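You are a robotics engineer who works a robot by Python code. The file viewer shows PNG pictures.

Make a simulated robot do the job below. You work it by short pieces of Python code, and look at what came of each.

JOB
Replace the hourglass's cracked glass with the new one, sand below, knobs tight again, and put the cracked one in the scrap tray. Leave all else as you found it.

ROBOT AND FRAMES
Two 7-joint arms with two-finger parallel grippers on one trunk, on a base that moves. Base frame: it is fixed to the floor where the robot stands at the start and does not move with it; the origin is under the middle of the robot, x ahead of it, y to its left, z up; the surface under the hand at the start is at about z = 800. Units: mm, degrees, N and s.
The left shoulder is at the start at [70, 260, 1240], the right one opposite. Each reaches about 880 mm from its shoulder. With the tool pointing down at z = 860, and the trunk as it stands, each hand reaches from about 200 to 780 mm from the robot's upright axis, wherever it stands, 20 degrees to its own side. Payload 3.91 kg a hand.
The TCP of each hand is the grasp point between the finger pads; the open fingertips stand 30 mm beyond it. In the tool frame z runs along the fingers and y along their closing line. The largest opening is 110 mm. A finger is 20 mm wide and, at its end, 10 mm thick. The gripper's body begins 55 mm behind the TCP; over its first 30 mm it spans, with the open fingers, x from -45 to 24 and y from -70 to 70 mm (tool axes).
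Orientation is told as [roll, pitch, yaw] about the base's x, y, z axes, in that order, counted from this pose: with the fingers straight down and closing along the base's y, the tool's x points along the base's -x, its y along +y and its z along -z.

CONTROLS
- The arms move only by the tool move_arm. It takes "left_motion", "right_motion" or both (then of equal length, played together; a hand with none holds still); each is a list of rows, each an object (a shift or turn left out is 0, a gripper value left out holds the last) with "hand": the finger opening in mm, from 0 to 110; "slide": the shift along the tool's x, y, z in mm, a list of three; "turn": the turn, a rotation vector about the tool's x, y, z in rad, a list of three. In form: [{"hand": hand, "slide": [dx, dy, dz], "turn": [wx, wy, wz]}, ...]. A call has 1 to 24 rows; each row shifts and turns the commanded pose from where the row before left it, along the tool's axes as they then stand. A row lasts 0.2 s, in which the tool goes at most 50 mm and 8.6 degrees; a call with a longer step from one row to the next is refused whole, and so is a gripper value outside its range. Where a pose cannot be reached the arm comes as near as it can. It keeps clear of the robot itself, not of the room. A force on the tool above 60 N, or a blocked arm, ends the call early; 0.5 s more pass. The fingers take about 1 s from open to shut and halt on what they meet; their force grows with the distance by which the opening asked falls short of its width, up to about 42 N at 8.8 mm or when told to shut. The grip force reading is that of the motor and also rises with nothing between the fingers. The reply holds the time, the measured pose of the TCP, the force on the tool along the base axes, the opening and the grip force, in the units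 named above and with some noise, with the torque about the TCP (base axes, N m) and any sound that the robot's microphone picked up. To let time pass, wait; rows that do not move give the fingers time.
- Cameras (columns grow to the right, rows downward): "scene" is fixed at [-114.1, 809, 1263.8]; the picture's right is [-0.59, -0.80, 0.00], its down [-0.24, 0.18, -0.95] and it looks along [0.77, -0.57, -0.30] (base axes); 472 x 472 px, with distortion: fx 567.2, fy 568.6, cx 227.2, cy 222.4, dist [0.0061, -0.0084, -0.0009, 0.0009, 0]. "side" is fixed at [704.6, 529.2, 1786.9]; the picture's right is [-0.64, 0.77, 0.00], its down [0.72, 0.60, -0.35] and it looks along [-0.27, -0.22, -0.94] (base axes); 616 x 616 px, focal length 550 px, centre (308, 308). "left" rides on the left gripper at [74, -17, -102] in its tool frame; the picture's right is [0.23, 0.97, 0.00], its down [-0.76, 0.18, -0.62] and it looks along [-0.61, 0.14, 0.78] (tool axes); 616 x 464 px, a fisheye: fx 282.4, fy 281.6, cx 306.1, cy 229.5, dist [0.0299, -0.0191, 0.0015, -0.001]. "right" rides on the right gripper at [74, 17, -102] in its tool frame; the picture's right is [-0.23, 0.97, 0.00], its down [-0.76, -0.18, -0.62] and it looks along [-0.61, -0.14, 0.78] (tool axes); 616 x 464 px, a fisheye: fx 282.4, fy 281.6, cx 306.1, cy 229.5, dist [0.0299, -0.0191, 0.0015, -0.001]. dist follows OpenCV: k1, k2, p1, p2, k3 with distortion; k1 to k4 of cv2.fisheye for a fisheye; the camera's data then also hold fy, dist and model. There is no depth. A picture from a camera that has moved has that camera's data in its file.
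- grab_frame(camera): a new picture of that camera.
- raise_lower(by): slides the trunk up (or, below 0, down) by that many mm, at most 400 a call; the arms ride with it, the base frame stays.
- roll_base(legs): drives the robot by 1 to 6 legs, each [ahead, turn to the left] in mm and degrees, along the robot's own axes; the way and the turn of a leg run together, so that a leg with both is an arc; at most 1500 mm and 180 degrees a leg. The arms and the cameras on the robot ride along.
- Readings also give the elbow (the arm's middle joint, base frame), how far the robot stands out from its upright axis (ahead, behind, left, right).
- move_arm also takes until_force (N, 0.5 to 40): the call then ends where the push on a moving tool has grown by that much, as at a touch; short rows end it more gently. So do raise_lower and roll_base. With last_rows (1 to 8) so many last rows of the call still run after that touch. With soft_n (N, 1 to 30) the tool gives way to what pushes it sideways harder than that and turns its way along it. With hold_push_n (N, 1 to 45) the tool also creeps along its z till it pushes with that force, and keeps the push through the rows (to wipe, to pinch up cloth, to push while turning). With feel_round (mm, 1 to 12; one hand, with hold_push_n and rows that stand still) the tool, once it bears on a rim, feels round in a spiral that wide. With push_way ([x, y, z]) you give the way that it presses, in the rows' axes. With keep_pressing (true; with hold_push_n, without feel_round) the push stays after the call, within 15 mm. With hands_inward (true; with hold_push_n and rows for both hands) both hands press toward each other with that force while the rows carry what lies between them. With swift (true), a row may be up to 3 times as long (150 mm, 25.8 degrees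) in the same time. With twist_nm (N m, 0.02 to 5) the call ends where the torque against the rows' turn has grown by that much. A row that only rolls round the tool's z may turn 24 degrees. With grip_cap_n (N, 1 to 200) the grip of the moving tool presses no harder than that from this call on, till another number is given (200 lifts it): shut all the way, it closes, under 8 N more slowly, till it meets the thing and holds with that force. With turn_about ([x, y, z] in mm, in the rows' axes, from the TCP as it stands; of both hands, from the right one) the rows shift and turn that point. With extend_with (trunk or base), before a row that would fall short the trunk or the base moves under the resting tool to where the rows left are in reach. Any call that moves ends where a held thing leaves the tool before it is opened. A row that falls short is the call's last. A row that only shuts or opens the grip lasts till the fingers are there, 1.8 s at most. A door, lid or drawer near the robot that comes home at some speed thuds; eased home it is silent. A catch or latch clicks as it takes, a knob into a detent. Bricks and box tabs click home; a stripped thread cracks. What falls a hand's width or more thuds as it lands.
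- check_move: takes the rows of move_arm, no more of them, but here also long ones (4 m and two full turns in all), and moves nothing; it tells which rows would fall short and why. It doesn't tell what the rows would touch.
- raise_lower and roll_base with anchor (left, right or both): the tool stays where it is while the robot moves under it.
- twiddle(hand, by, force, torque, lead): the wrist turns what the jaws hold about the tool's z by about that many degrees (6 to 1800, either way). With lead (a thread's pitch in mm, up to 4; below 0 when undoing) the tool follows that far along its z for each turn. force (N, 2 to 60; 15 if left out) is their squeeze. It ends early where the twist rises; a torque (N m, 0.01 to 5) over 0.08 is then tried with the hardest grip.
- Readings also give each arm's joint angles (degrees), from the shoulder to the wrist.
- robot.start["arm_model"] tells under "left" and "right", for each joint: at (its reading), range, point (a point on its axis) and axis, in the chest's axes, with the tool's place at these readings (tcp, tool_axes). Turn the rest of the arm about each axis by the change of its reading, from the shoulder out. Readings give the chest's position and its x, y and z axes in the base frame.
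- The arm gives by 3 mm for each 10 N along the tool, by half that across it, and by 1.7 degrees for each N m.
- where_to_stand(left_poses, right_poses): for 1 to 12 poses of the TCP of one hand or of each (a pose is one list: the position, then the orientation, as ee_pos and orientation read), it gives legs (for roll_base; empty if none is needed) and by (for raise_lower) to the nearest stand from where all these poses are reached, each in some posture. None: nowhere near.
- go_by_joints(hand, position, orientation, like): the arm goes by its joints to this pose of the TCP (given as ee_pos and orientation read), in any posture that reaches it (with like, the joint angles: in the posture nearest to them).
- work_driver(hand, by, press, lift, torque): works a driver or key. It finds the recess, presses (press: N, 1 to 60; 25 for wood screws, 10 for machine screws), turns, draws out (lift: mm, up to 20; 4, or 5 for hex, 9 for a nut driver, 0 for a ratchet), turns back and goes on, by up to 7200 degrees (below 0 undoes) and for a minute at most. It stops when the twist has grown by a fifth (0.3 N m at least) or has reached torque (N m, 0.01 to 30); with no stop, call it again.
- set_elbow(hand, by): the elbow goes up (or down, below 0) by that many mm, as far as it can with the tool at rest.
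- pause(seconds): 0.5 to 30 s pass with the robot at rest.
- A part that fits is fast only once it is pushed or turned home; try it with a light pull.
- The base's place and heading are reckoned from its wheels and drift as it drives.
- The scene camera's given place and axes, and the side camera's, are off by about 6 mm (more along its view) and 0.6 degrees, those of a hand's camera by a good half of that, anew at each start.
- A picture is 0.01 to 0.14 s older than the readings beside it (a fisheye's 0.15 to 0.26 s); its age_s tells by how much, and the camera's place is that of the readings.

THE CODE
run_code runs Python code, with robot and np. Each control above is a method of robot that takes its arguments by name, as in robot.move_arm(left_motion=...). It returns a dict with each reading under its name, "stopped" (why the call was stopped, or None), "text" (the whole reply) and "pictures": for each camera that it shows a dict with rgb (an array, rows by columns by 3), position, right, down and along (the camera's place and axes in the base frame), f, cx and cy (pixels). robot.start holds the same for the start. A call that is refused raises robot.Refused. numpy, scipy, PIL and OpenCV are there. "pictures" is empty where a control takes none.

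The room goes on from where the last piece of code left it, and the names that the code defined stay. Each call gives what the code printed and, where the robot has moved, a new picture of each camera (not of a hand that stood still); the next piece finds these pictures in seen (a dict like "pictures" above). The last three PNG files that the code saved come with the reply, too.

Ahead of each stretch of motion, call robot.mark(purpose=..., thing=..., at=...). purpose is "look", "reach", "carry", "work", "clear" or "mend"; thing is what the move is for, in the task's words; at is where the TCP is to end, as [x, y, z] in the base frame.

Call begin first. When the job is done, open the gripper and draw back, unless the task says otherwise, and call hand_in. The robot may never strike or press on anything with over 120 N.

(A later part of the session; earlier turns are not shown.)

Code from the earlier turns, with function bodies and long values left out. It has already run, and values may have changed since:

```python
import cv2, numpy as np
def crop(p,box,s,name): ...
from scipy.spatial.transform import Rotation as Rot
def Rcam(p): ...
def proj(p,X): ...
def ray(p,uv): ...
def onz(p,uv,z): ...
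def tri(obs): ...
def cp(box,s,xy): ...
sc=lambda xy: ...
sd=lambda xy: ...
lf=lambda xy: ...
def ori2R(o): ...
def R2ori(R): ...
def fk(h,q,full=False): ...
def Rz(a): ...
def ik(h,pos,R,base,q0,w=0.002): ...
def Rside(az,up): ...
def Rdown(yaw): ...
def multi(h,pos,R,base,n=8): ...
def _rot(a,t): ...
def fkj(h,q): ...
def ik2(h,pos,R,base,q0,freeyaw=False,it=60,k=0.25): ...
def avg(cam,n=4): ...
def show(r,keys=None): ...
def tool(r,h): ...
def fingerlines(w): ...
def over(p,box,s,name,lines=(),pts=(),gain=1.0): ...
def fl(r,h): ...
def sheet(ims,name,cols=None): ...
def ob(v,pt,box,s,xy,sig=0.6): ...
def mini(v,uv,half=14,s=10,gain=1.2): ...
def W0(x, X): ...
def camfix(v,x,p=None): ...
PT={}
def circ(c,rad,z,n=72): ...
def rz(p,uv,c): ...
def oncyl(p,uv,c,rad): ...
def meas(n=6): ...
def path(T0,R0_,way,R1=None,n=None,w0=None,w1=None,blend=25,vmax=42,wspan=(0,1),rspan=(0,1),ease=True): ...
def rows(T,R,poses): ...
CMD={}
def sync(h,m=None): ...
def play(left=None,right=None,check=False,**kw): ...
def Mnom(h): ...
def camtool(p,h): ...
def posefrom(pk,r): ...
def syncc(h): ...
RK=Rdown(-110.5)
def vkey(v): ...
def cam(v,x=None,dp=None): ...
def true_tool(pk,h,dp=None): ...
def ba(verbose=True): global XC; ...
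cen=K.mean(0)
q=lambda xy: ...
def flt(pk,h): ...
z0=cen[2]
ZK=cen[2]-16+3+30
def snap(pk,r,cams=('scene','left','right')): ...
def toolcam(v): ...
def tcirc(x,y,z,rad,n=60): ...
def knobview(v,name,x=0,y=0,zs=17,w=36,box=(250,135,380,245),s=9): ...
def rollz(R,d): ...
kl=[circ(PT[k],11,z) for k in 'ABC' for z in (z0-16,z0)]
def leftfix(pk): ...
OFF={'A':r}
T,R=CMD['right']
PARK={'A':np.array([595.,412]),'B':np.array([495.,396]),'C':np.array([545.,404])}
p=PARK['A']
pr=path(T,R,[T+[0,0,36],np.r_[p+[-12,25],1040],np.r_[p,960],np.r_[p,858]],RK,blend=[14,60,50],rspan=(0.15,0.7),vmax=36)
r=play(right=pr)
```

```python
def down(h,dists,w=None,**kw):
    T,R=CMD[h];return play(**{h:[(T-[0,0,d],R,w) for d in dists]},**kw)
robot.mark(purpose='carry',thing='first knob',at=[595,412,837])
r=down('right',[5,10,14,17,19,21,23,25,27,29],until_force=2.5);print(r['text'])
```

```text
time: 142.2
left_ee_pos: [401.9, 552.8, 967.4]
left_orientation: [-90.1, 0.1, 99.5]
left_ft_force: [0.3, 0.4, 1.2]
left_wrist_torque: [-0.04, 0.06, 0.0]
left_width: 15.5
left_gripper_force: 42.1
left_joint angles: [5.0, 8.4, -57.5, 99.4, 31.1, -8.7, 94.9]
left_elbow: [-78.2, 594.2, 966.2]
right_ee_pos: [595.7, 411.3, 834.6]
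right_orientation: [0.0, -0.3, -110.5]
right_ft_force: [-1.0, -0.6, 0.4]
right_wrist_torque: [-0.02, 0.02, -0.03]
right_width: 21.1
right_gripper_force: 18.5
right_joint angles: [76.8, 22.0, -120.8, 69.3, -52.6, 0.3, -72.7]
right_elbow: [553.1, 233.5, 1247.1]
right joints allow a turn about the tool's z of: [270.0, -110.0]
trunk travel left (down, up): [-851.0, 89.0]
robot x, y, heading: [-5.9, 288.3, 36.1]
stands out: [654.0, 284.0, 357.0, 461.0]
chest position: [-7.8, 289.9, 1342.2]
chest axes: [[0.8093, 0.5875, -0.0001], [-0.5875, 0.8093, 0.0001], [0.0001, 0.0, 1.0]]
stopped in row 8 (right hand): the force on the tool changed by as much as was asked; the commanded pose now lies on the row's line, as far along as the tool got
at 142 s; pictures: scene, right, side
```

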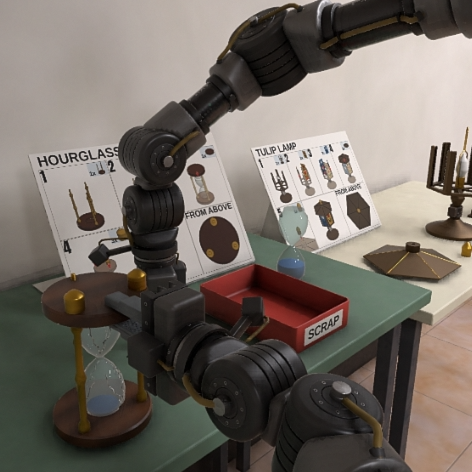

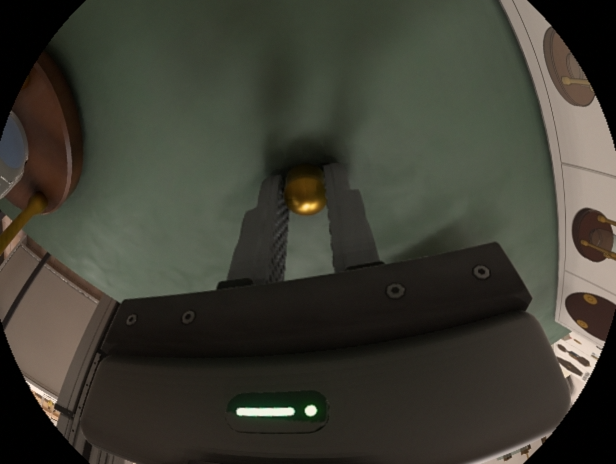

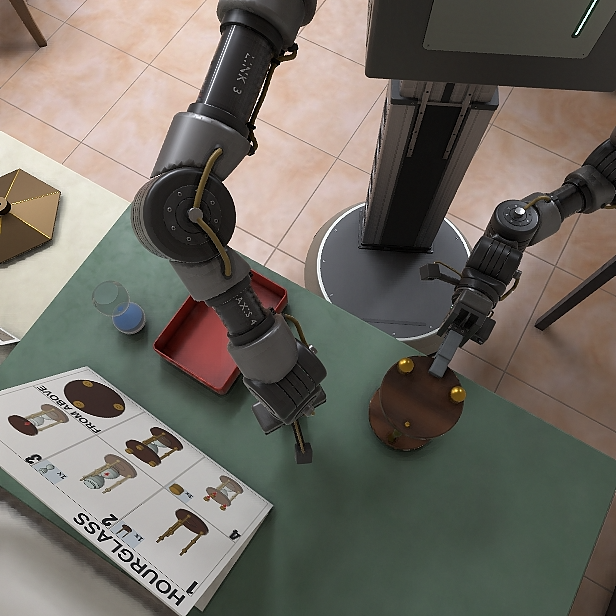

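```python
PARKED={'A':np.array([595.3,411.6,834.6])}
CMD['right']=(np.array([595.,412,834.6]),ori2R([0,-0.15,-110.5]))
T,R=CMD['right']
Y0=-215.
tgt=np.r_[PT['C'][:2],ZK+0.6]
pr=[(T,R,34),(T,R,34)]+path(T,R,[T+[0,0,120],[585,430,1058],np.r_[tgt[:2],1058],tgt],Rdown(Y0),n=21,blend=[40,60,22],rspan=(0.2,0.9),w1=32)
print([np.round(x[0]).tolist() for x in pr]);print(max(np.degrees(np.linalg.norm(x['turn'])) for x in rows(T,R,pr)))
play(right=pr,check=True)
```

```text
[[595.0, 412.0, 835.0], [595.0, 412.0, 835.0], [595.0, 412.0, 841.0], [595.0, 412.0, 854.0], [595.0, 412.0, 874.0], [595.0, 412.0, 901.0], [595.0, 412.0, 927.0], [594.0, 414.0, 954.0], [592.0, 417.0, 980.0], [590.0, 421.0, 1006.0], [585.0, 428.0, 1031.0], [573.0, 443.0, 1050.0], [557.0, 462.0, 1057.0], [539.0, 482.0, 1058.0], [522.0, 502.0, 1058.0], [504.0, 522.0, 1058.0], [487.0, 541.0, 1058.0], [469.0, 561.0, 1058.0], [451.0, 581.0, 1058.0], [436.0, 599.0, 1049.0], [434.0, 601.0, 1029.0], [434.0, 601.0, 1016.0], [434.0, 601.0, 1010.0]]
8.293656826587213
every row is in reach
at 142 s; pictures: scene, side
```

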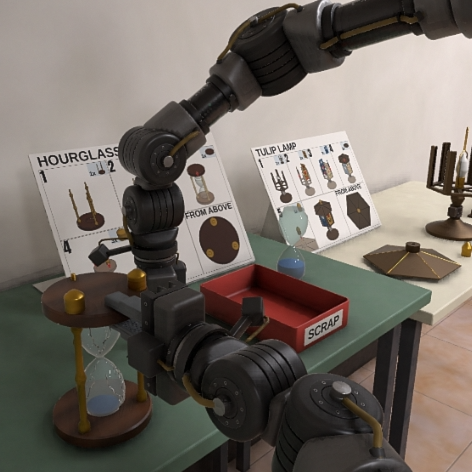

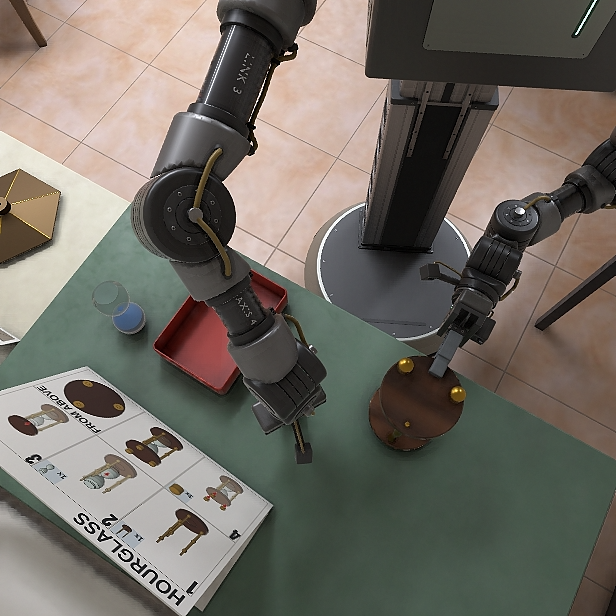

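```python
robot.mark(purpose='clear',thing='first knob',at=[595,412,860])
r=play(right=[(T,R,34)])
robot.mark(purpose='reach',thing='second knob',at=[float(x) for x in tgt])
top=np.r_[tgt[:2],1042]
pr=path(T,R,[T+[0,0,120],[585,430,1060],np.r_[tgt[:2],1060],top],Rdown(Y0),n=20,blend=[40,60,16],rspan=(0.15,1.0),w1=32)
pr+=[(top+(tgt-top)*f,Rdown(Y0),32) for f in (0.25,0.55,0.85,1)]
r=play(right=pr);show(r)
snap('13',r);knobview('right13','a.png',zs=17.8,w=32);
```

```text
stopped None
time 148.2
left_ee_pos [401.9, 552.9, 967.4]
left_orientation [-90.1, 0.1, 99.4]
left_ft_force [0.5, -0.9, 1.4]
left_wrist_torque [-0.12, 0.07, 0.11]
left_width 15.5
left_gripper_force 41.9
left_joint angles [5.1, 8.5, -57.5, 99.6, 31.0, -8.9, 94.9]
right_ee_pos [433.9, 598.5, 1007.3]
right_orientation [-0.4, 0.4, 145.0]
right_ft_force [0.3, -0.8, 0.2]
right_wrist_torque [-0.01, -0.02, 0.01]
right_width 31.8
right_gripper_force 0.0
right_joint angles [93.6, -3.0, -112.2, 76.7, -69.0, 8.1, 61.5]
robot x, y, heading [-5.8, 288.3, 36.1]
chest position [-6.4, 289.7, 1340.1]
13 left cam-derived minus reading [-0.8   1.61  1.58]
13 right cam-derived minus reading [-1.09  1.38  1.47]
at 148 s; pictures: scene, right, side, a.png
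```

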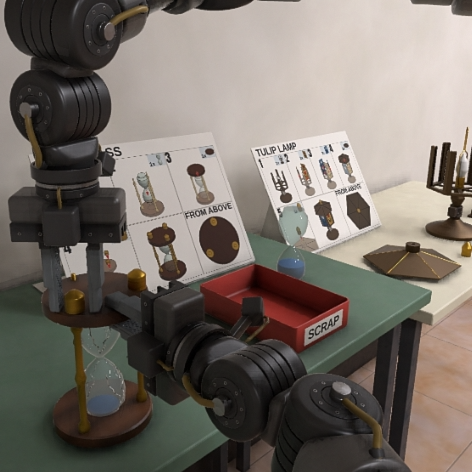

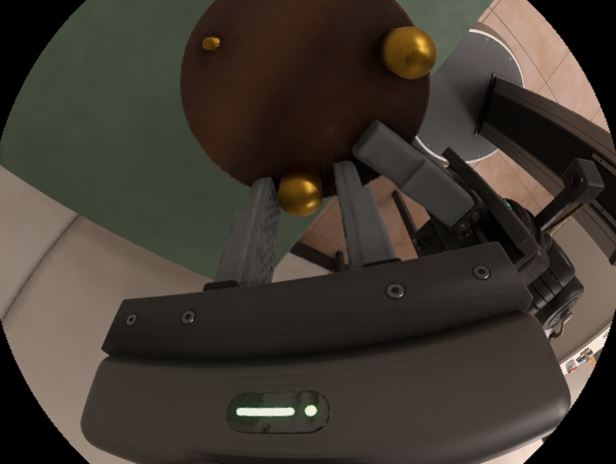

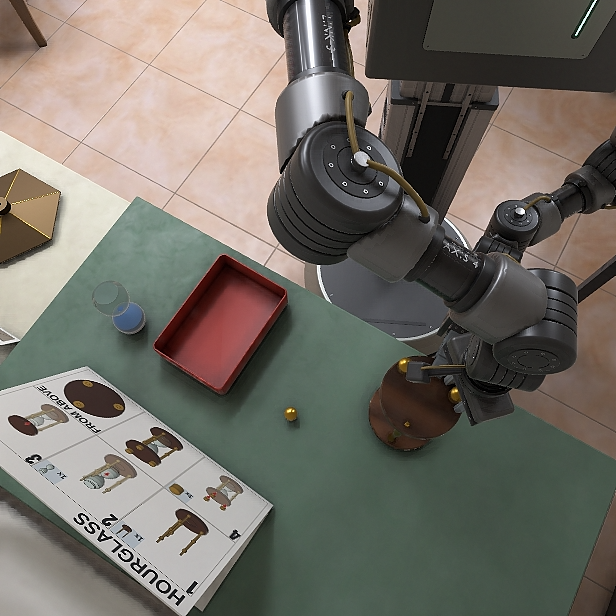

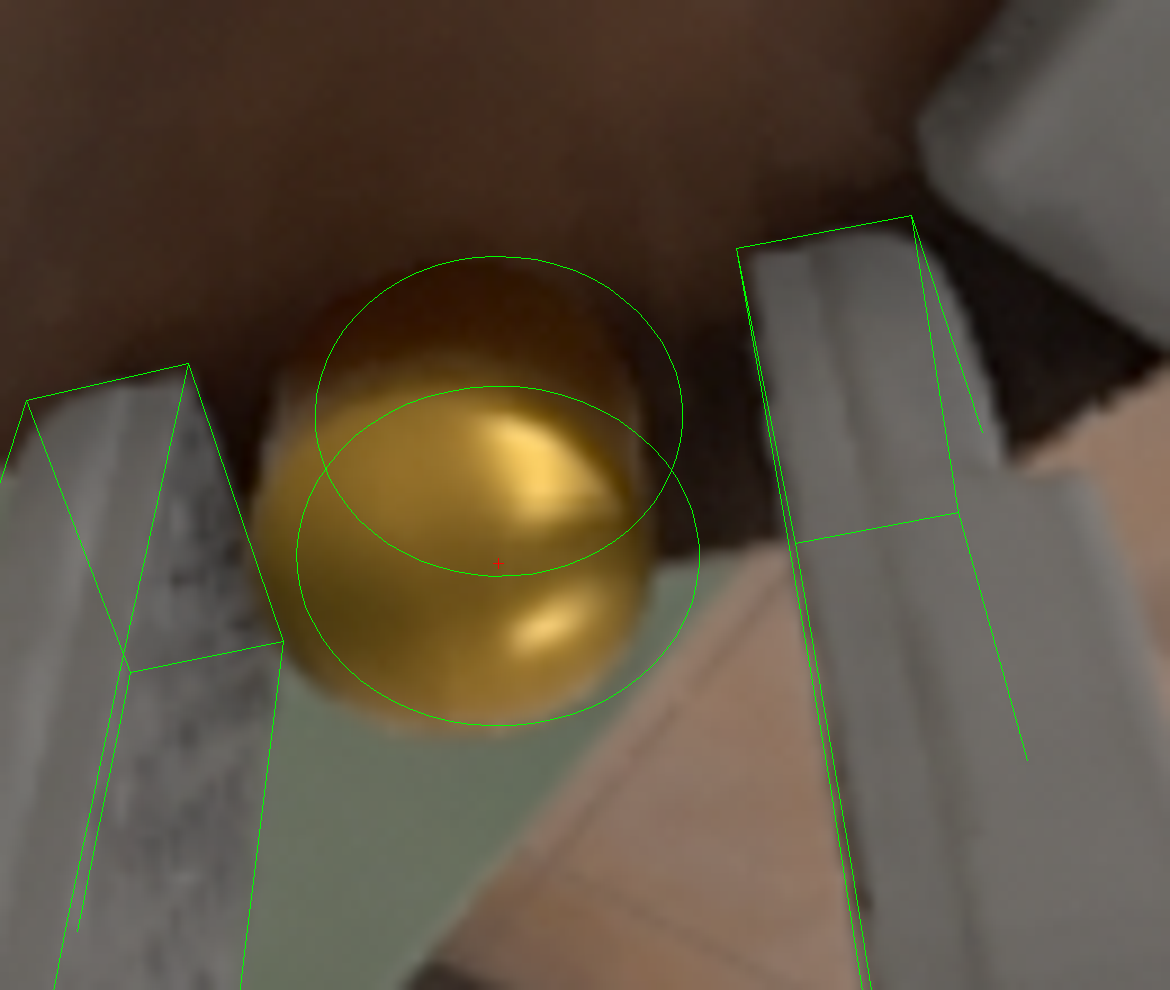

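```python
def fl_at(T,R,w): return [l@R.T+T for l in fingerlines(w)]
def cam_at(v,T,R):
    p=toolcam(v);p=dict(p);Rc=Rcam(p)@R.T;p['position']=T+R@p['position'];p['right'],p['down'],p['along']=Rc;return p
Rm=ori2R(r['right_orientation']);Tm=PT['C']-Rm@np.array([0.8,-2.6,17.0]);print(Tm)
stud=lambda k:[circ(PT[k],2.5,z0-16,24),circ(PT[k],2.5,z0-8,24)]
over(cam_at('right13',Tm,Rm),(170,10,450,230),5,'a.png',kl[2:]+stud('A')+[circ(cen,61,z0-16)],gain=1.5)
over(cam('scene13'),(45,260,135,335),10,'b.png',kl[2:]+fl_at(Tm,Rm,31.8),gain=1.4)
leftfix('13');over(cam('left13'),(190,120,330,290),6,'c.png',kl[2:]+fl_at(Tm,Rm,31.8),gain=1.3);
```

```text
[ 431.84  599.03 1008.91]
at 148 s; pictures: a.png, b.png, c.png
```

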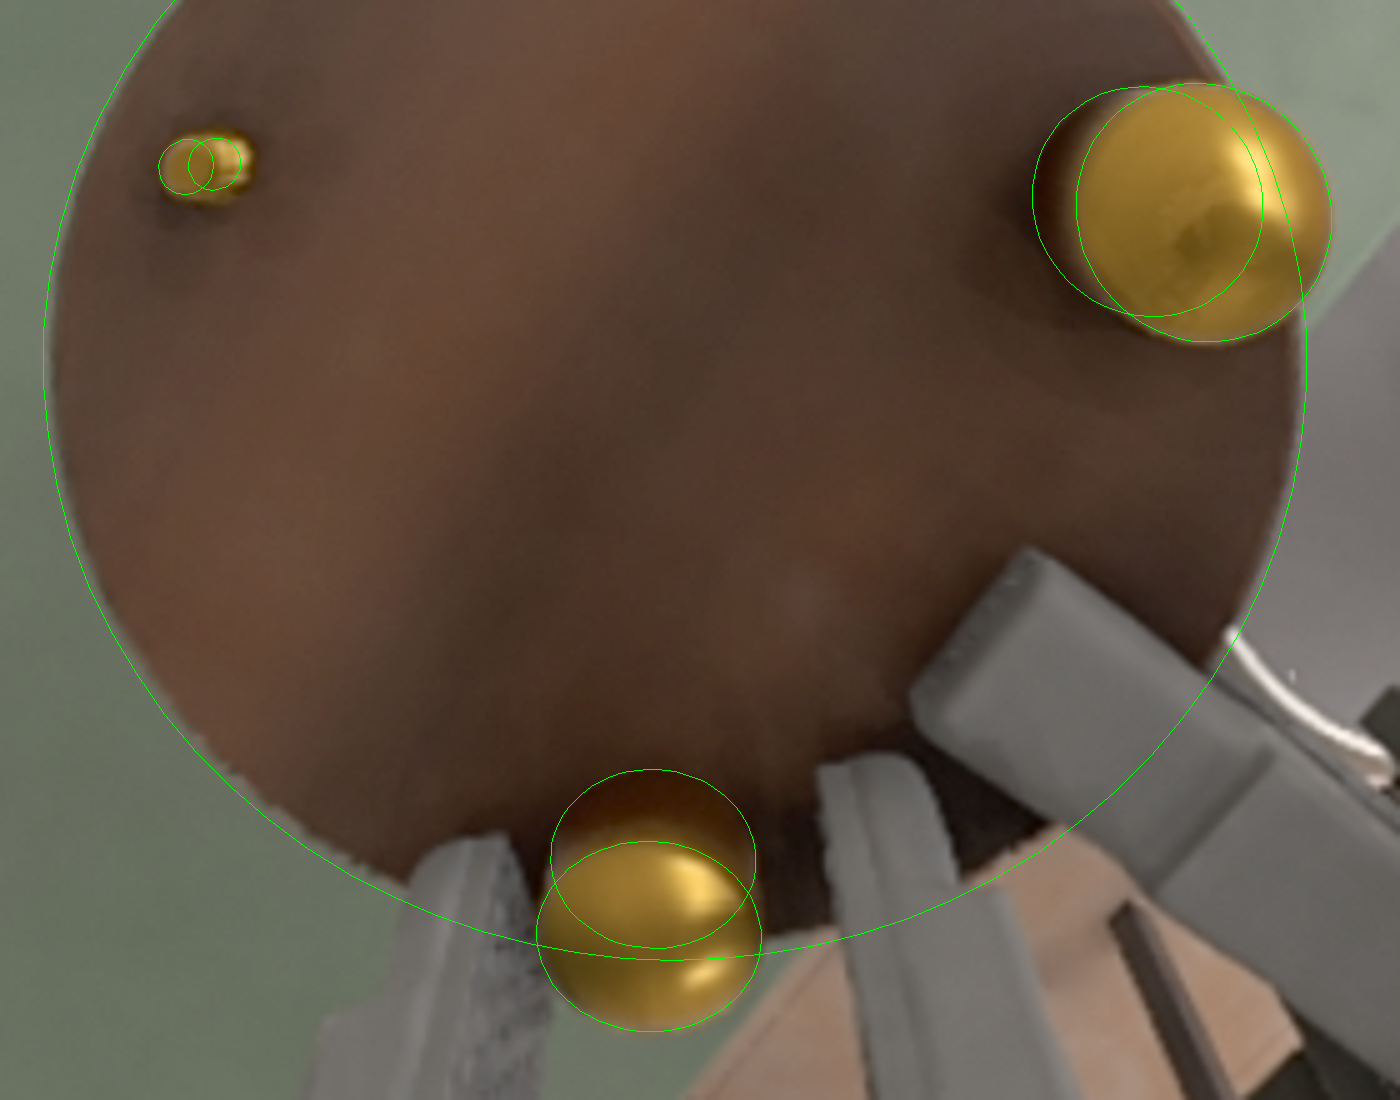

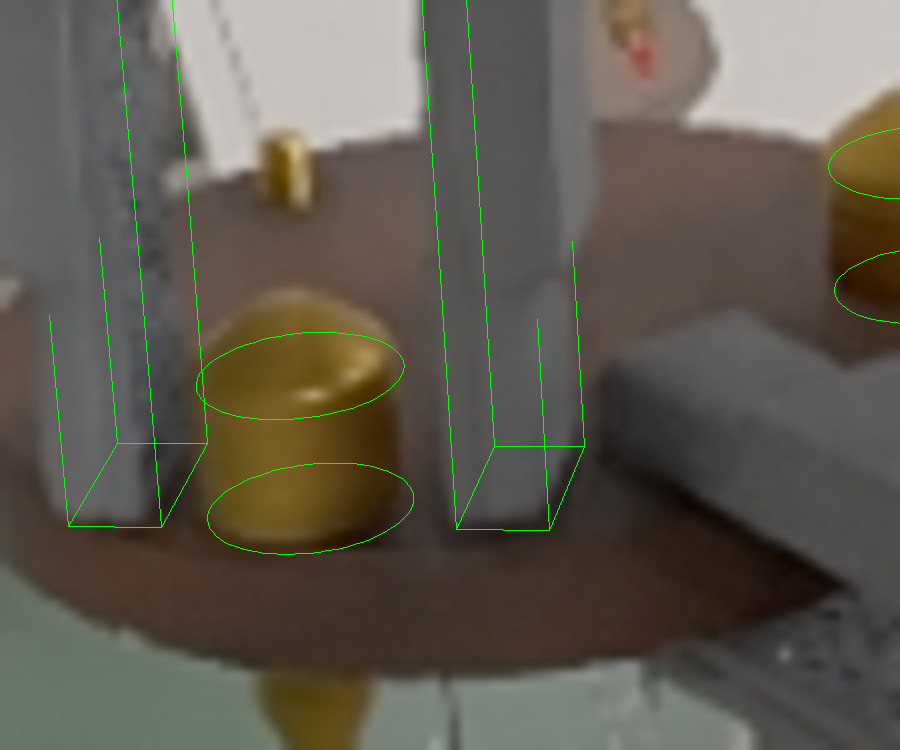

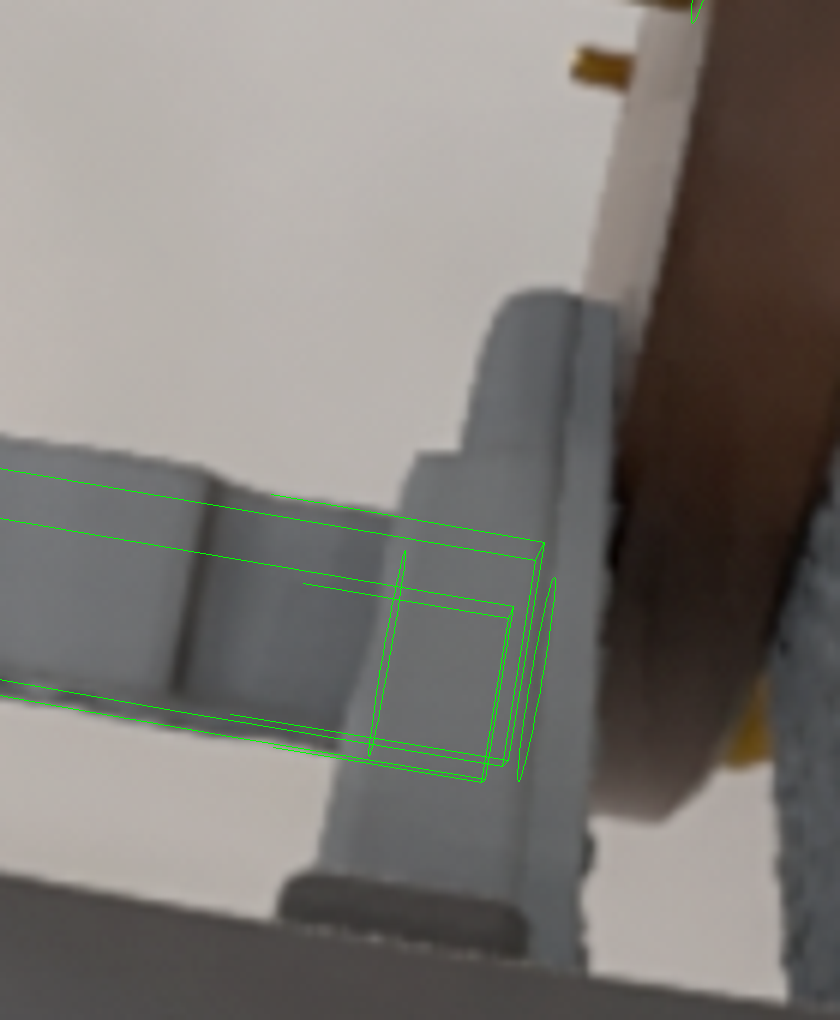

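```python
T,R=CMD['right']
CMD['right']=(T-R@np.array([0.7,-2.3,0]),ori2R([-0.25,0.25,Y0]))
T0=CMD['right'][0]
robot.mark(purpose='reach',thing='second knob',at=[float(x) for x in T])
r=play(right=[((T0+T)/2,R,30),(T,R,27),(T,R,25),(T,R,0)],grip_cap_n=15);show(r)
snap('14',r);knobview('right14','a.png',zs=17.0,w=r['right_width']);
```

```text
stopped None
time 150.1
left_ee_pos [401.9, 553.0, 967.5]
left_orientation [-90.1, 0.1, 99.4]
left_ft_force [0.9, 0.6, 2.4]
left_wrist_torque [-0.06, 0.11, -0.16]
left_width 15.5
left_gripper_force 41.7
left_joint angles [5.1, 8.5, -57.5, 99.7, 31.0, -8.9, 94.9]
right_ee_pos [434.3, 602.1, 1008.9]
right_orientation [0.2, -0.1, 145.1]
right_ft_force [-1.6, -0.6, 0.3]
right_wrist_torque [-0.02, 0.02, -0.05]
right_width 21.6
right_gripper_force 12.6
right_joint angles [93.6, -3.1, -112.2, 75.5, -69.1, 9.1, 60.4]
robot x, y, heading [-5.9, 288.3, 36.1]
chest position [-6.4, 289.8, 1340.0]
14 left cam-derived minus reading [-0.82  1.62  1.46]
14 right cam-derived minus reading [ 0.32 -1.3  -1.48]
at 150 s; pictures: scene, right, side, a.png
```

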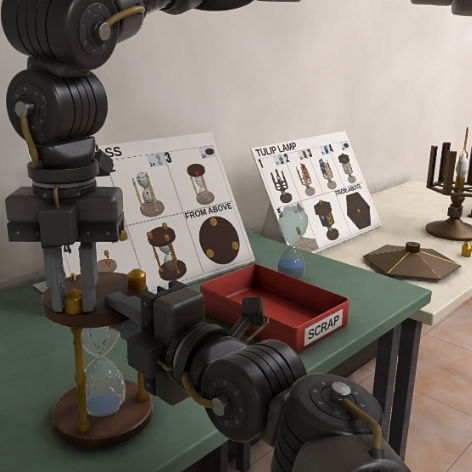

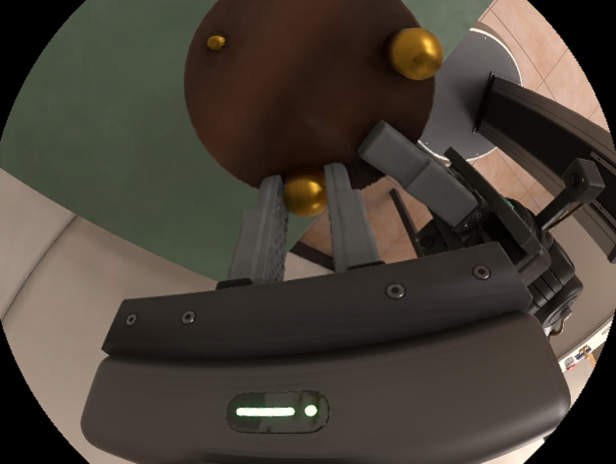

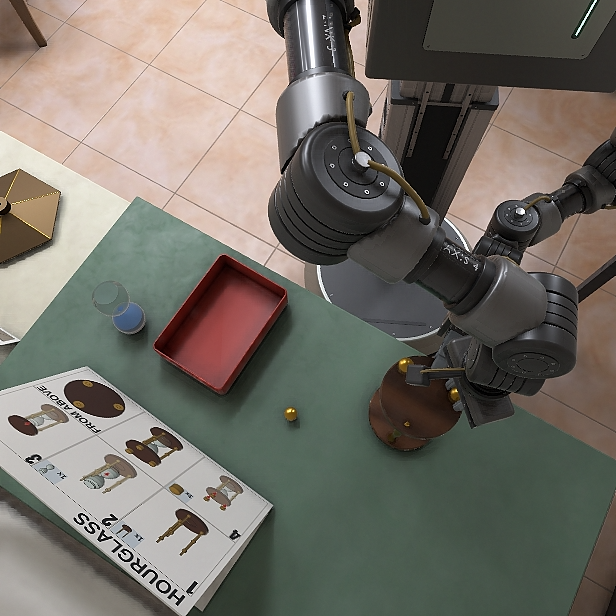

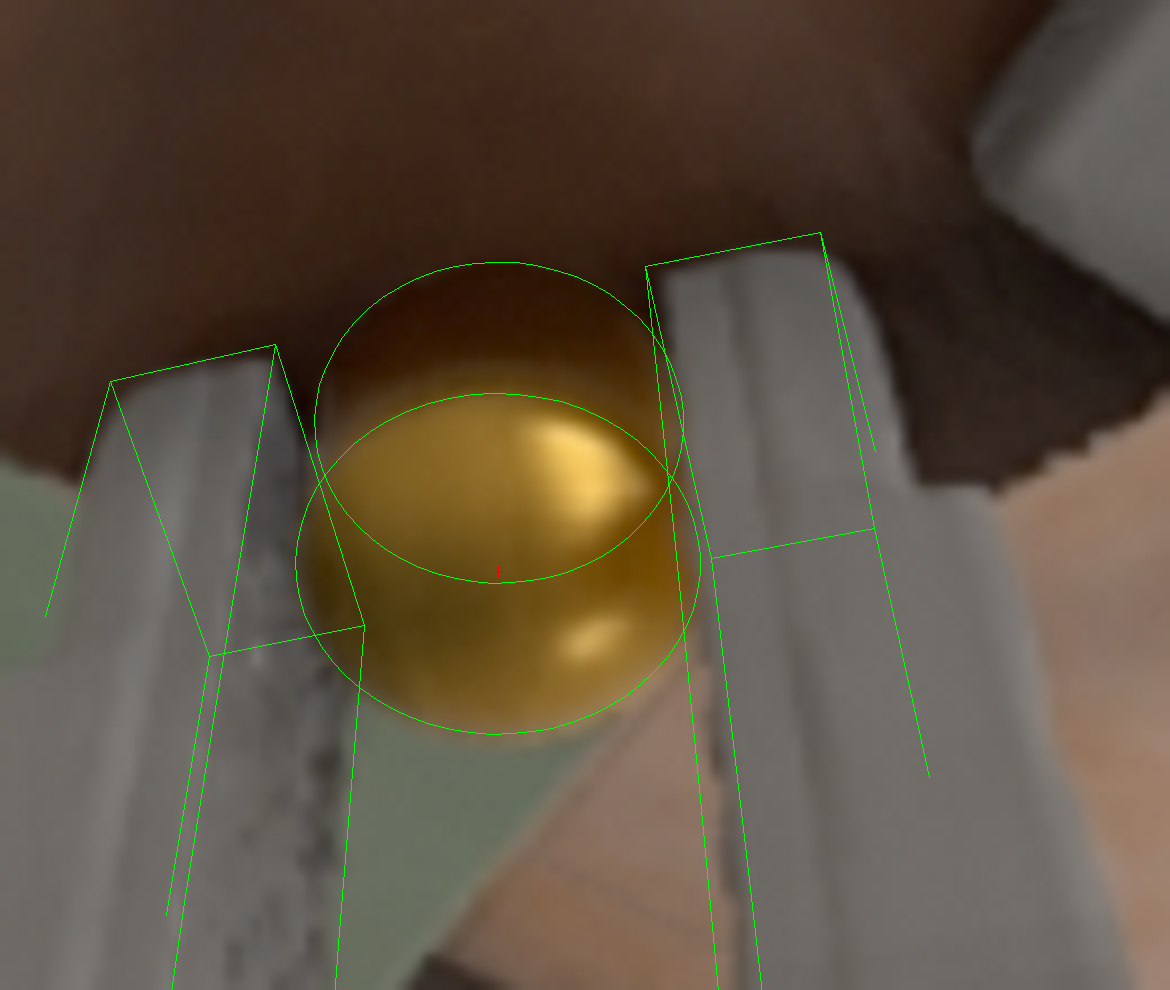

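```python
def steps(total,vmax=23.5,slow=(7,15)):
    s=np.sign(total);a=abs(total);ramp=list(slow)
    if a<2*sum(ramp)+5:
        n=int(np.ceil(a/8));return [s*a/n]*n
    mid=a-2*sum(ramp);n=int(np.ceil(mid/vmax));return [s*x for x in ramp+[mid/n]*n+ramp[::-1]]
def rollrows(st,w): return [{'turn':[0,0,float(np.radians(x))],'hand':float(w)} for x in st]
def doroll(rws,**kw):
    r=robot.move_arm(right_motion=rws,**kw)
    T,R=CMD['right']
    for x in rws:
        T=T+R@np.array(x.get('slide',[0,0,0]));R=R@Rot.from_rotvec(x.get('turn',[0,0,0])).as_matrix()
    CMD['right']=(T,R);return r
def brief(r): print(r['time'],r['stopped'],'R',r['right_ee_pos'],r['right_orientation'],'F',r['right_ft_force'],'M',r['right_wrist_torque'],'w',r['right_width'],r['right_gripper_force'],'j',r['right_joint angles'],'| L',r['left_ee_pos'],r['left_ft_force'],r['left_wrist_torque'],[l for l in r['text'].split('\n') if 'sound' in l or 'hear' in l])
robot.mark(purpose='work',thing='second knob: unscrew',at=[float(x) for x in CMD['right'][0]+[0,0,3]])
r=doroll(rollrows([-3]+steps(-202),0),twist_nm=0.3);brief(r)
```

```text
152.8 None R [435.4, 601.0, 1010.2] [-0.2, 0.3, -9.9] F [-0.3, -4.4, -1.0] M [-0.07, -0.02, -0.02] w 21.6 12.4 j [100.4, -6.4, -126.1, 78.7, -54.9, 17.3, -137.1] | L [401.9, 553.2, 967.5] [-0.9, 2.4, 0.9] [-0.04, 0.03, 0.04] []
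at 153 s; pictures: scene, right, side
```

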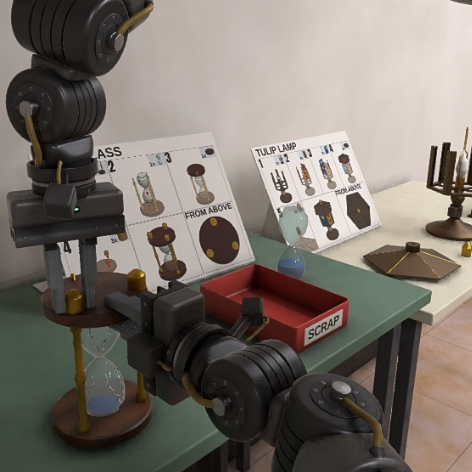

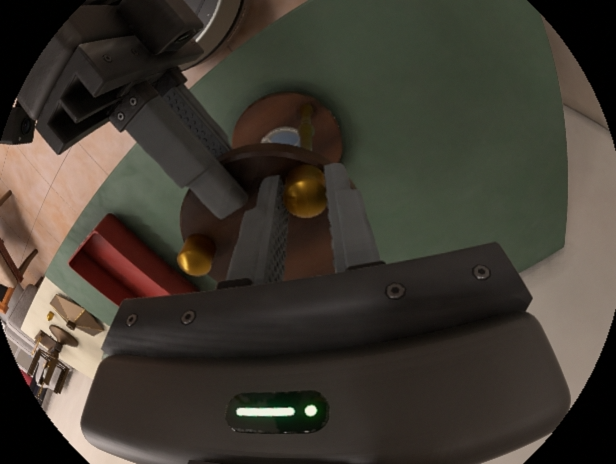

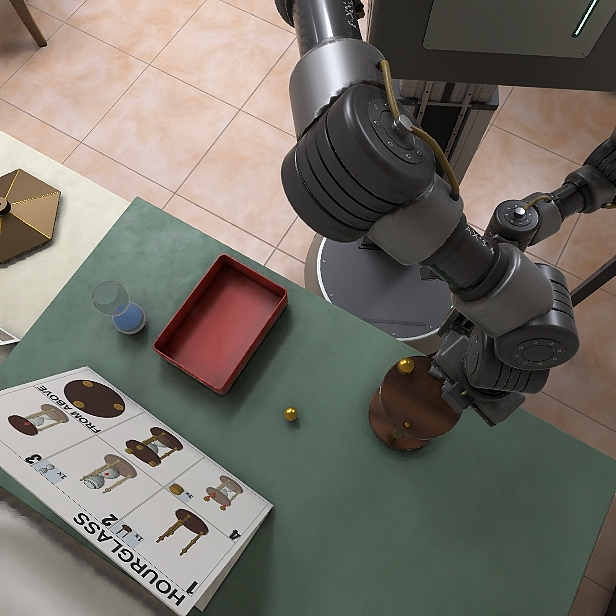

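```python
def regrip(back,shift,wopen=29):
    "open, wind the wrist back, shift a little (base axes), shut"
    T,R=CMD['right']
    rws=[{'hand':float(wopen),'slide':[float(x) for x in R.T@np.array(shift,float)]}]+rollrows(steps(back),wopen)+[{'hand':0.}]
    return doroll(rws)
robot.mark(purpose='work',thing='second knob: unscrew',at=[float(x) for x in CMD['right'][0]+[0,0,3]])
r=regrip(295,[0,-0.6,0.9]);brief(r)
r=doroll(rollrows(steps(-295),0),twist_nm=0.2);brief(r)
```

```text
157.5 None R [433.8, 600.8, 1009.6] [0.1, 0.0, 54.9] F [2.8, -1.3, 1.3] M [0.02, 0.01, 0.02] w 21.3 12.5 j [92.7, -2.6, -109.7, 75.3, -71.5, 7.6, 149.8] | L [401.6, 553.1, 967.4] [-0.6, 2.1, 0.6] [-0.03, -0.04, 0.08] []
160.9 None R [434.5, 600.6, 1012.1] [0.1, 0.1, -9.8] F [-1.3, 0.3, 2.3] M [0.0, 0.02, -0.02] w 21.3 12.0 j [101.2, -6.3, -126.5, 79.6, -54.2, 17.3, -136.3] | L [401.7, 553.1, 967.5] [1.3, 0.5, 0.0] [-0.03, 0.06, 0.1] []
at 161 s; pictures: scene, side
```

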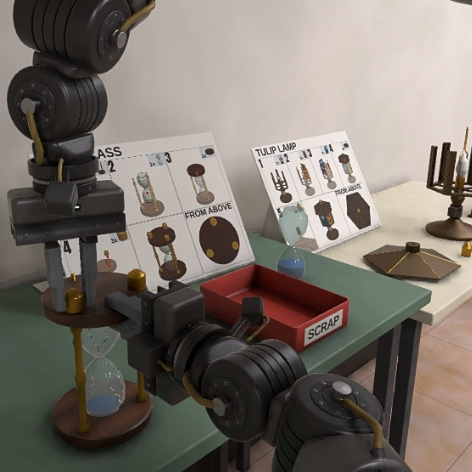

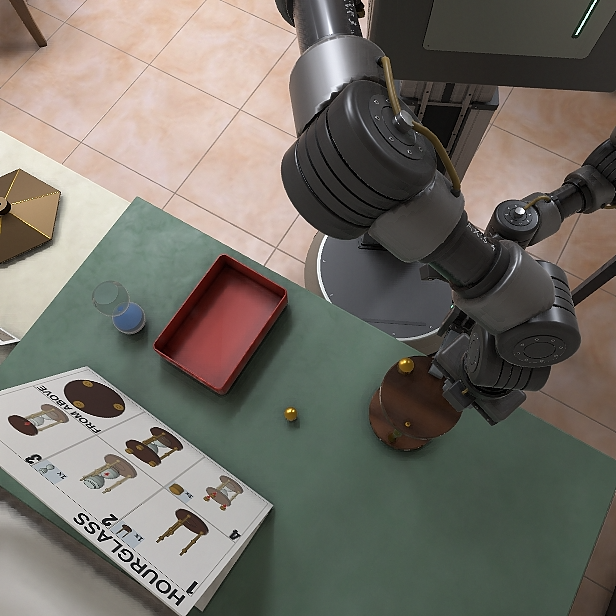

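```python
r=regrip(303,[0,0,0.8]);brief(r)
r=doroll(rollrows(steps(-308),0),twist_nm=0.2);brief(r)
if r['stopped'] is None:
    r=regrip(308,[0,0,0.8]);brief(r);y0=r['right_orientation'][2]
    r=doroll(rollrows([-7,-15]+[-23]*7+[-15,-12]+[-8.5]*13,0),twist_nm=0.1);brief(r)
    print('total',808+(r['right_orientation'][2]-y0)%360)
snap('15',r);leftfix('15')
over(cam('scene15'),(45,260,135,335),10,'b.png',kl[2:],gain=1.4);
```

```text
166.2 None R [434.8, 600.7, 1011.7] [0.0, -0.1, 47.1] F [0.1, -0.6, 0.8] M [0.0, 0.05, -0.02] w 21.3 12.3 j [91.2, -2.1, -106.5, 74.6, -74.3, 5.4, 156.3] | L [400.9, 553.6, 968.2] [-1.4, 0.3, 1.7] [-0.01, 0.0, 0.06] []
169.8 None R [434.9, 600.5, 1012.4] [0.2, 0.1, -4.7] F [1.5, -0.1, 3.0] M [-0.03, -0.03, 0.01] w 21.3 12.9 j [103.1, -7.3, -129.6, 80.5, -50.7, 19.1, -139.3] | L [400.9, 553.5, 968.2] [0.6, 1.3, -0.2] [-0.07, 0.08, -0.03] []
175.0 None R [434.4, 600.2, 1010.2] [0.2, 0.1, 47.2] F [-1.4, 1.5, -0.8] M [-0.08, 0.0, -0.04] w 21.6 12.4 j [91.4, -2.2, -107.8, 74.8, -72.9, 6.0, 156.4] | L [400.9, 553.6, 968.2] [-0.4, -0.1, 1.0] [0.01, 0.04, 0.06] []
180.2 None R [434.7, 601.4, 1012.1] [0.0, 0.2, 7.8] F [-0.7, 1.3, -0.4] M [0.01, 0.03, -0.01] w 21.6 13.0 j [102.9, -7.7, -130.6, 80.3, -49.6, 19.4, -151.6] | L [400.9, 553.7, 968.2] [0.5, 0.7, 1.9] [-0.02, 0.03, -0.06] []
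total 1128.6
15 left cam-derived minus reading [-0.19  1.41 -0.19]
15 right cam-derived minus reading [ 0.17 -0.79  0.73]
at 180 s; pictures: scene, right, side, b.png
```

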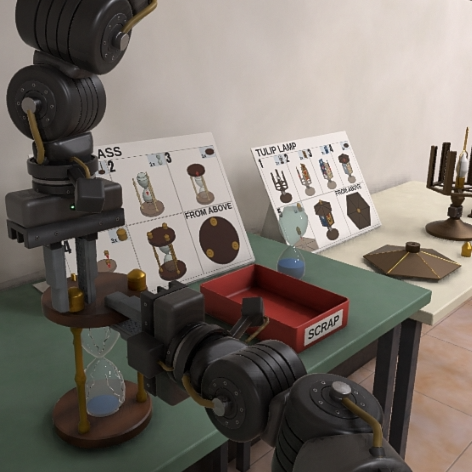

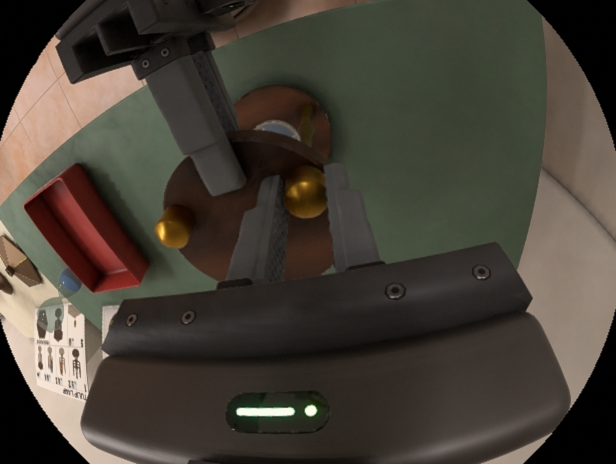

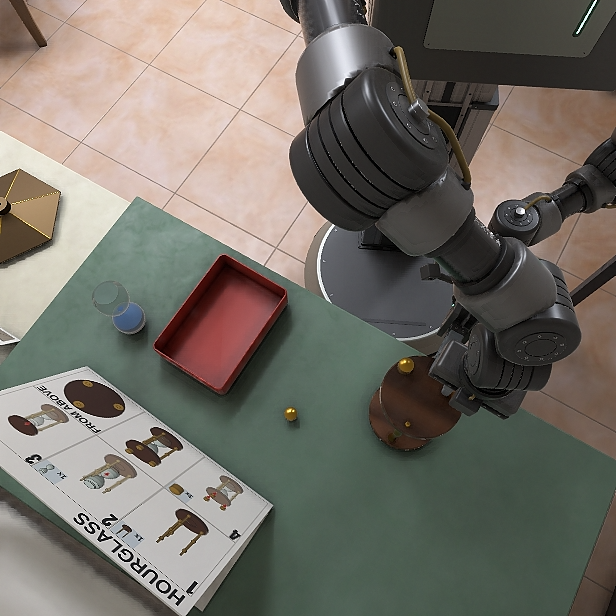

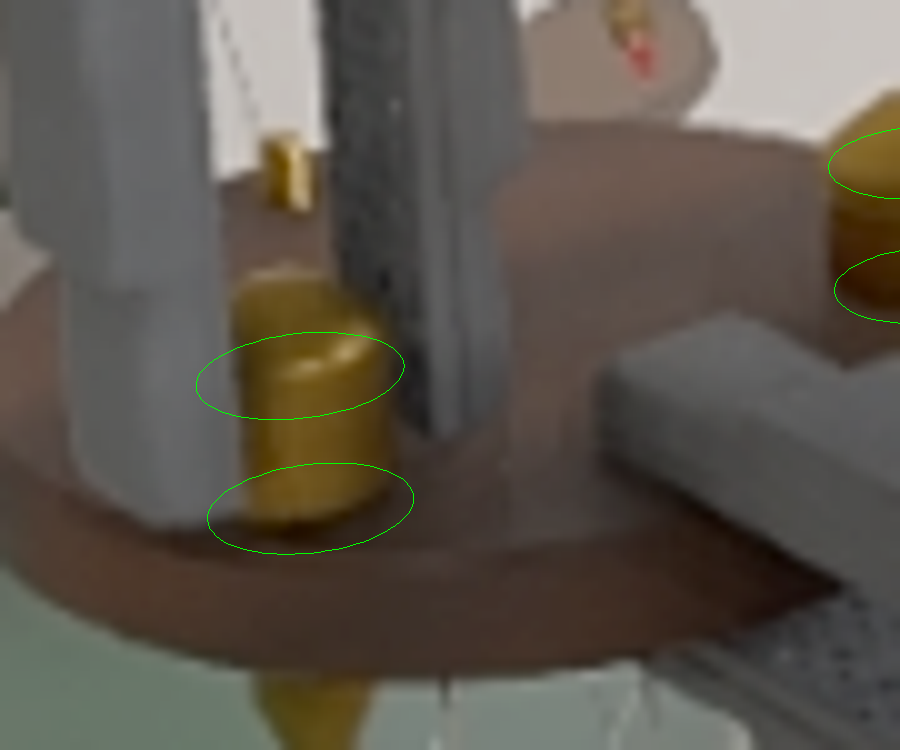

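```python
T,R=CMD['right']
robot.mark(purpose='work',thing='second knob: lift off',at=[float(x) for x in T+[0,0,3]])
r=play(right=[(T+[0,0,d],R,0) for d in (1,2,2.5,2.5,2.5,2.5)]);brief(r);print(r.get('right_mean force'),r.get('left_mean force'))
snap('16',r);over(cam('scene16'),(45,260,135,335),10,'b.png',kl[2:],gain=1.4);
```

```text
181.4 None R [434.7, 600.8, 1014.9] [0.1, 0.2, 7.6] F [-0.9, 0.5, 0.4] M [0.06, 0.01, 0.03] w 21.6 12.5 j [103.2, -7.5, -130.4, 80.6, -49.7, 19.4, -151.3] | L [400.9, 553.7, 968.2] [-0.7, 1.0, 0.7] [-0.03, 0.08, -0.03] []
[-0.42, 1.06, -0.34] [0.21, 0.93, 0.98]
16 left cam-derived minus reading [-0.2   1.43 -0.19]
16 right cam-derived minus reading [ 0.94  0.64 -0.97]
at 181 s; pictures: scene, side, b.png
```

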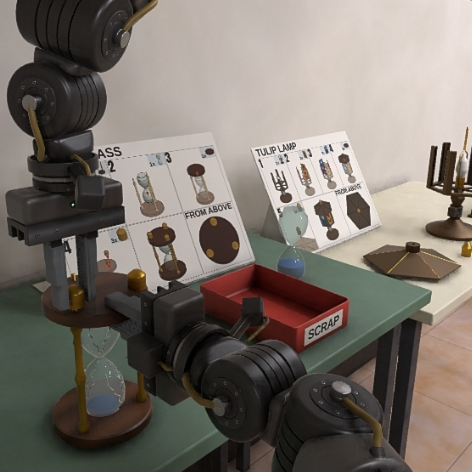

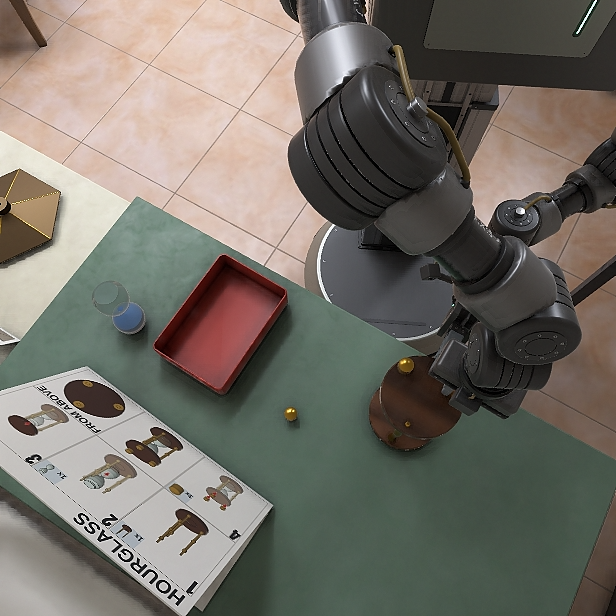

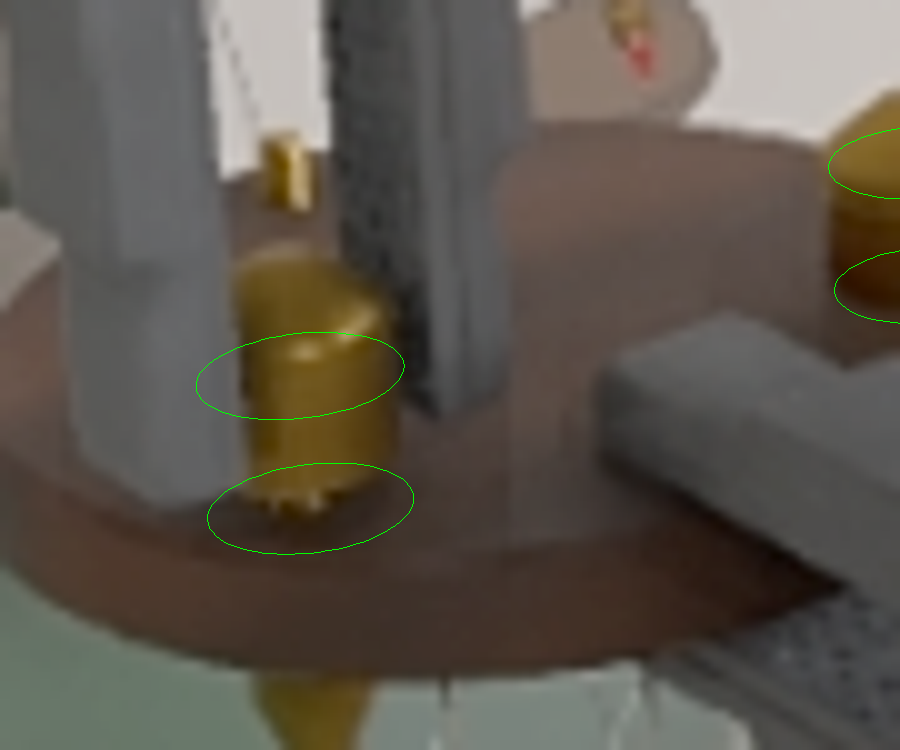

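```python
OFF['C']=r
def park(k,yaw=-110.5):
    T,R=CMD['right'];p=PARK[k]
    robot.mark(purpose='carry',thing={'C':'second knob','B':'third knob'}[k],at=[float(p[0]),float(p[1]),834.])
    pr=path(T,R,[np.r_[T[:2],1058],np.r_[p+[-5,15],1055],np.r_[p,950],np.r_[p,846]],Rdown(yaw),blend=[18,55,40],rspan=(0.08,0.92),vmax=38)
    assert len(pr)<=24,len(pr)
    print(len(pr),[np.round(x[0]).tolist() for x in pr])
    r=play(right=pr);brief(r)
    if r['stopped']: return r
    r=down('right',[4,7,9,11,13,15,17,19],until_force=2.5);brief(r)
    CMD['right']=(np.r_[p,r['right_ee_pos'][2]],CMD['right'][1]);PARKED[k]=CMD['right'][0].copy()
    return r
r=park('C')
```

```text
20 [[434.0, 600.0, 1021.0], [434.0, 600.0, 1034.0], [436.0, 597.0, 1053.0], [448.0, 576.0, 1058.0], [461.0, 554.0, 1057.0], [474.0, 531.0, 1057.0], [488.0, 509.0, 1056.0], [501.0, 486.0, 1056.0], [514.0, 464.0, 1056.0], [526.0, 442.0, 1051.0], [536.0, 424.0, 1036.0], [542.0, 414.0, 1014.0], [543.0, 409.0, 988.0], [544.0, 406.0, 962.0], [545.0, 405.0, 937.0], [545.0, 404.0, 911.0], [545.0, 404.0, 885.0], [545.0, 404.0, 865.0], [545.0, 404.0, 852.0], [545.0, 404.0, 846.0]]
185.8 None R [547.0, 405.3, 844.3] [0.0, 0.2, -110.4] F [0.7, 0.0, -0.6] M [0.03, -0.01, 0.01] w 21.6 12.4 j [79.0, 23.5, -122.7, 83.0, -52.0, -5.8, -63.2] | L [400.8, 553.5, 968.2] [-0.4, 0.3, 1.8] [0.11, 0.09, 0.25] []
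187.5 stopped in row 6 (right hand): the force on the tool changed by as much as was asked; the commanded pose now lies on the row's line, as far along as the tool got R [545.5, 406.7, 833.6] [0.1, 0.1, -110.3] F [0.0, -0.2, -1.1] M [0.01, 0.02, 0.02] w 21.6 12.5 j [77.6, 22.9, -123.0, 81.2, -51.0, -6.0, -64.1] | L [400.8, 553.5, 968.2] [0.0, 1.8, 0.2] [-0.02, 0.04, -0.04] []
at 188 s; pictures: scene, right, side
```

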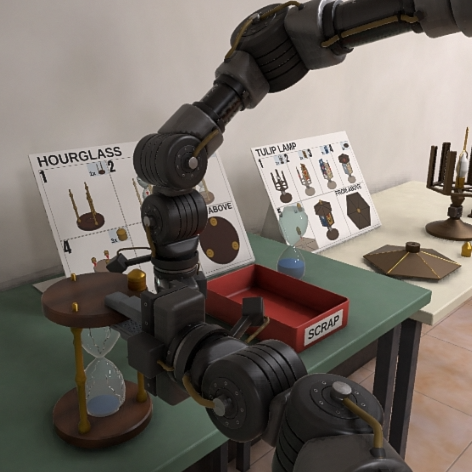

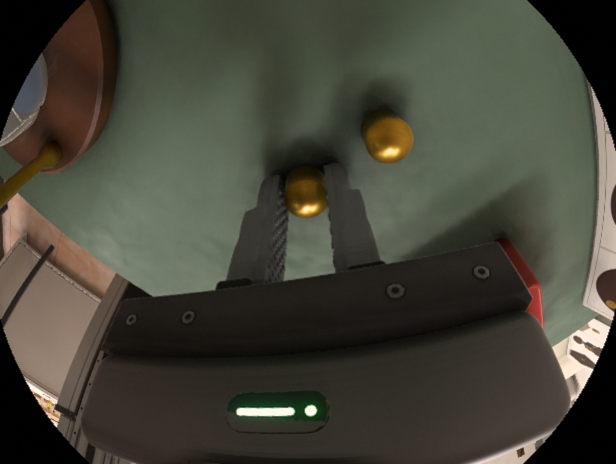

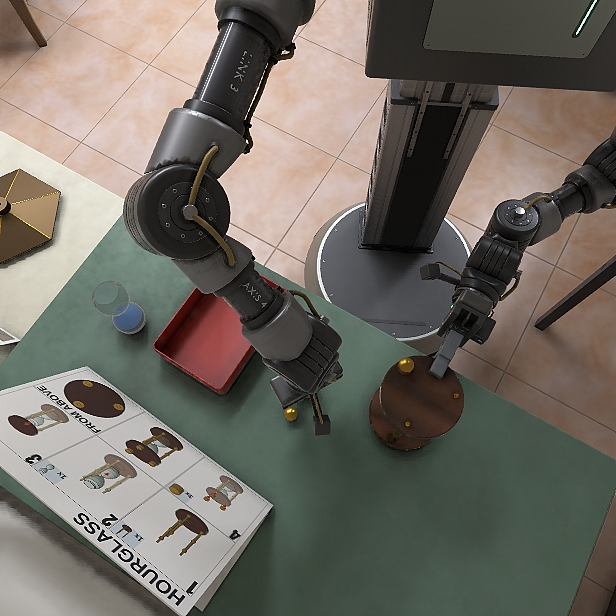

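```python
T,R=CMD['right']
robot.mark(purpose='clear',thing='second knob',at=[545,404,860])
r=play(right=[(T,R,34)])
tgt=np.r_[PT['B'][:2],ZK+0.8]
robot.mark(purpose='reach',thing='third knob',at=[float(x) for x in tgt])
top=np.r_[tgt[:2],1042]
pr=path(T,R,[T+[0,0,130],[535,415,1060],np.r_[tgt[:2],1060],top],Rdown(Y0),n=20,blend=[40,50,16],rspan=(0.14,1.0),w1=32)
pr+=[(top+(tgt-top)*f,Rdown(Y0),32) for f in (0.25,0.55,0.85,1)]
r=play(right=pr);brief(r)
snap('17',r);knobview('right17','a.png',zs=17.3,w=32);
```

```text
193.3 None R [449.0, 518.0, 1010.3] [0.1, 0.0, 145.0] F [0.2, -0.3, 0.4] M [0.01, -0.02, 0.0] w 32.0 0.1 j [96.0, 9.0, -114.6, 95.8, -66.0, 3.7, 67.2] | L [400.8, 553.5, 968.2] [-0.2, 0.6, 0.9] [0.05, 0.04, 0.02] []
17 left cam-derived minus reading [-0.22  1.45 -0.19]
17 right cam-derived minus reading [ 0.1  -0.99 -0.52]
at 193 s; pictures: scene, right, side, a.png
```

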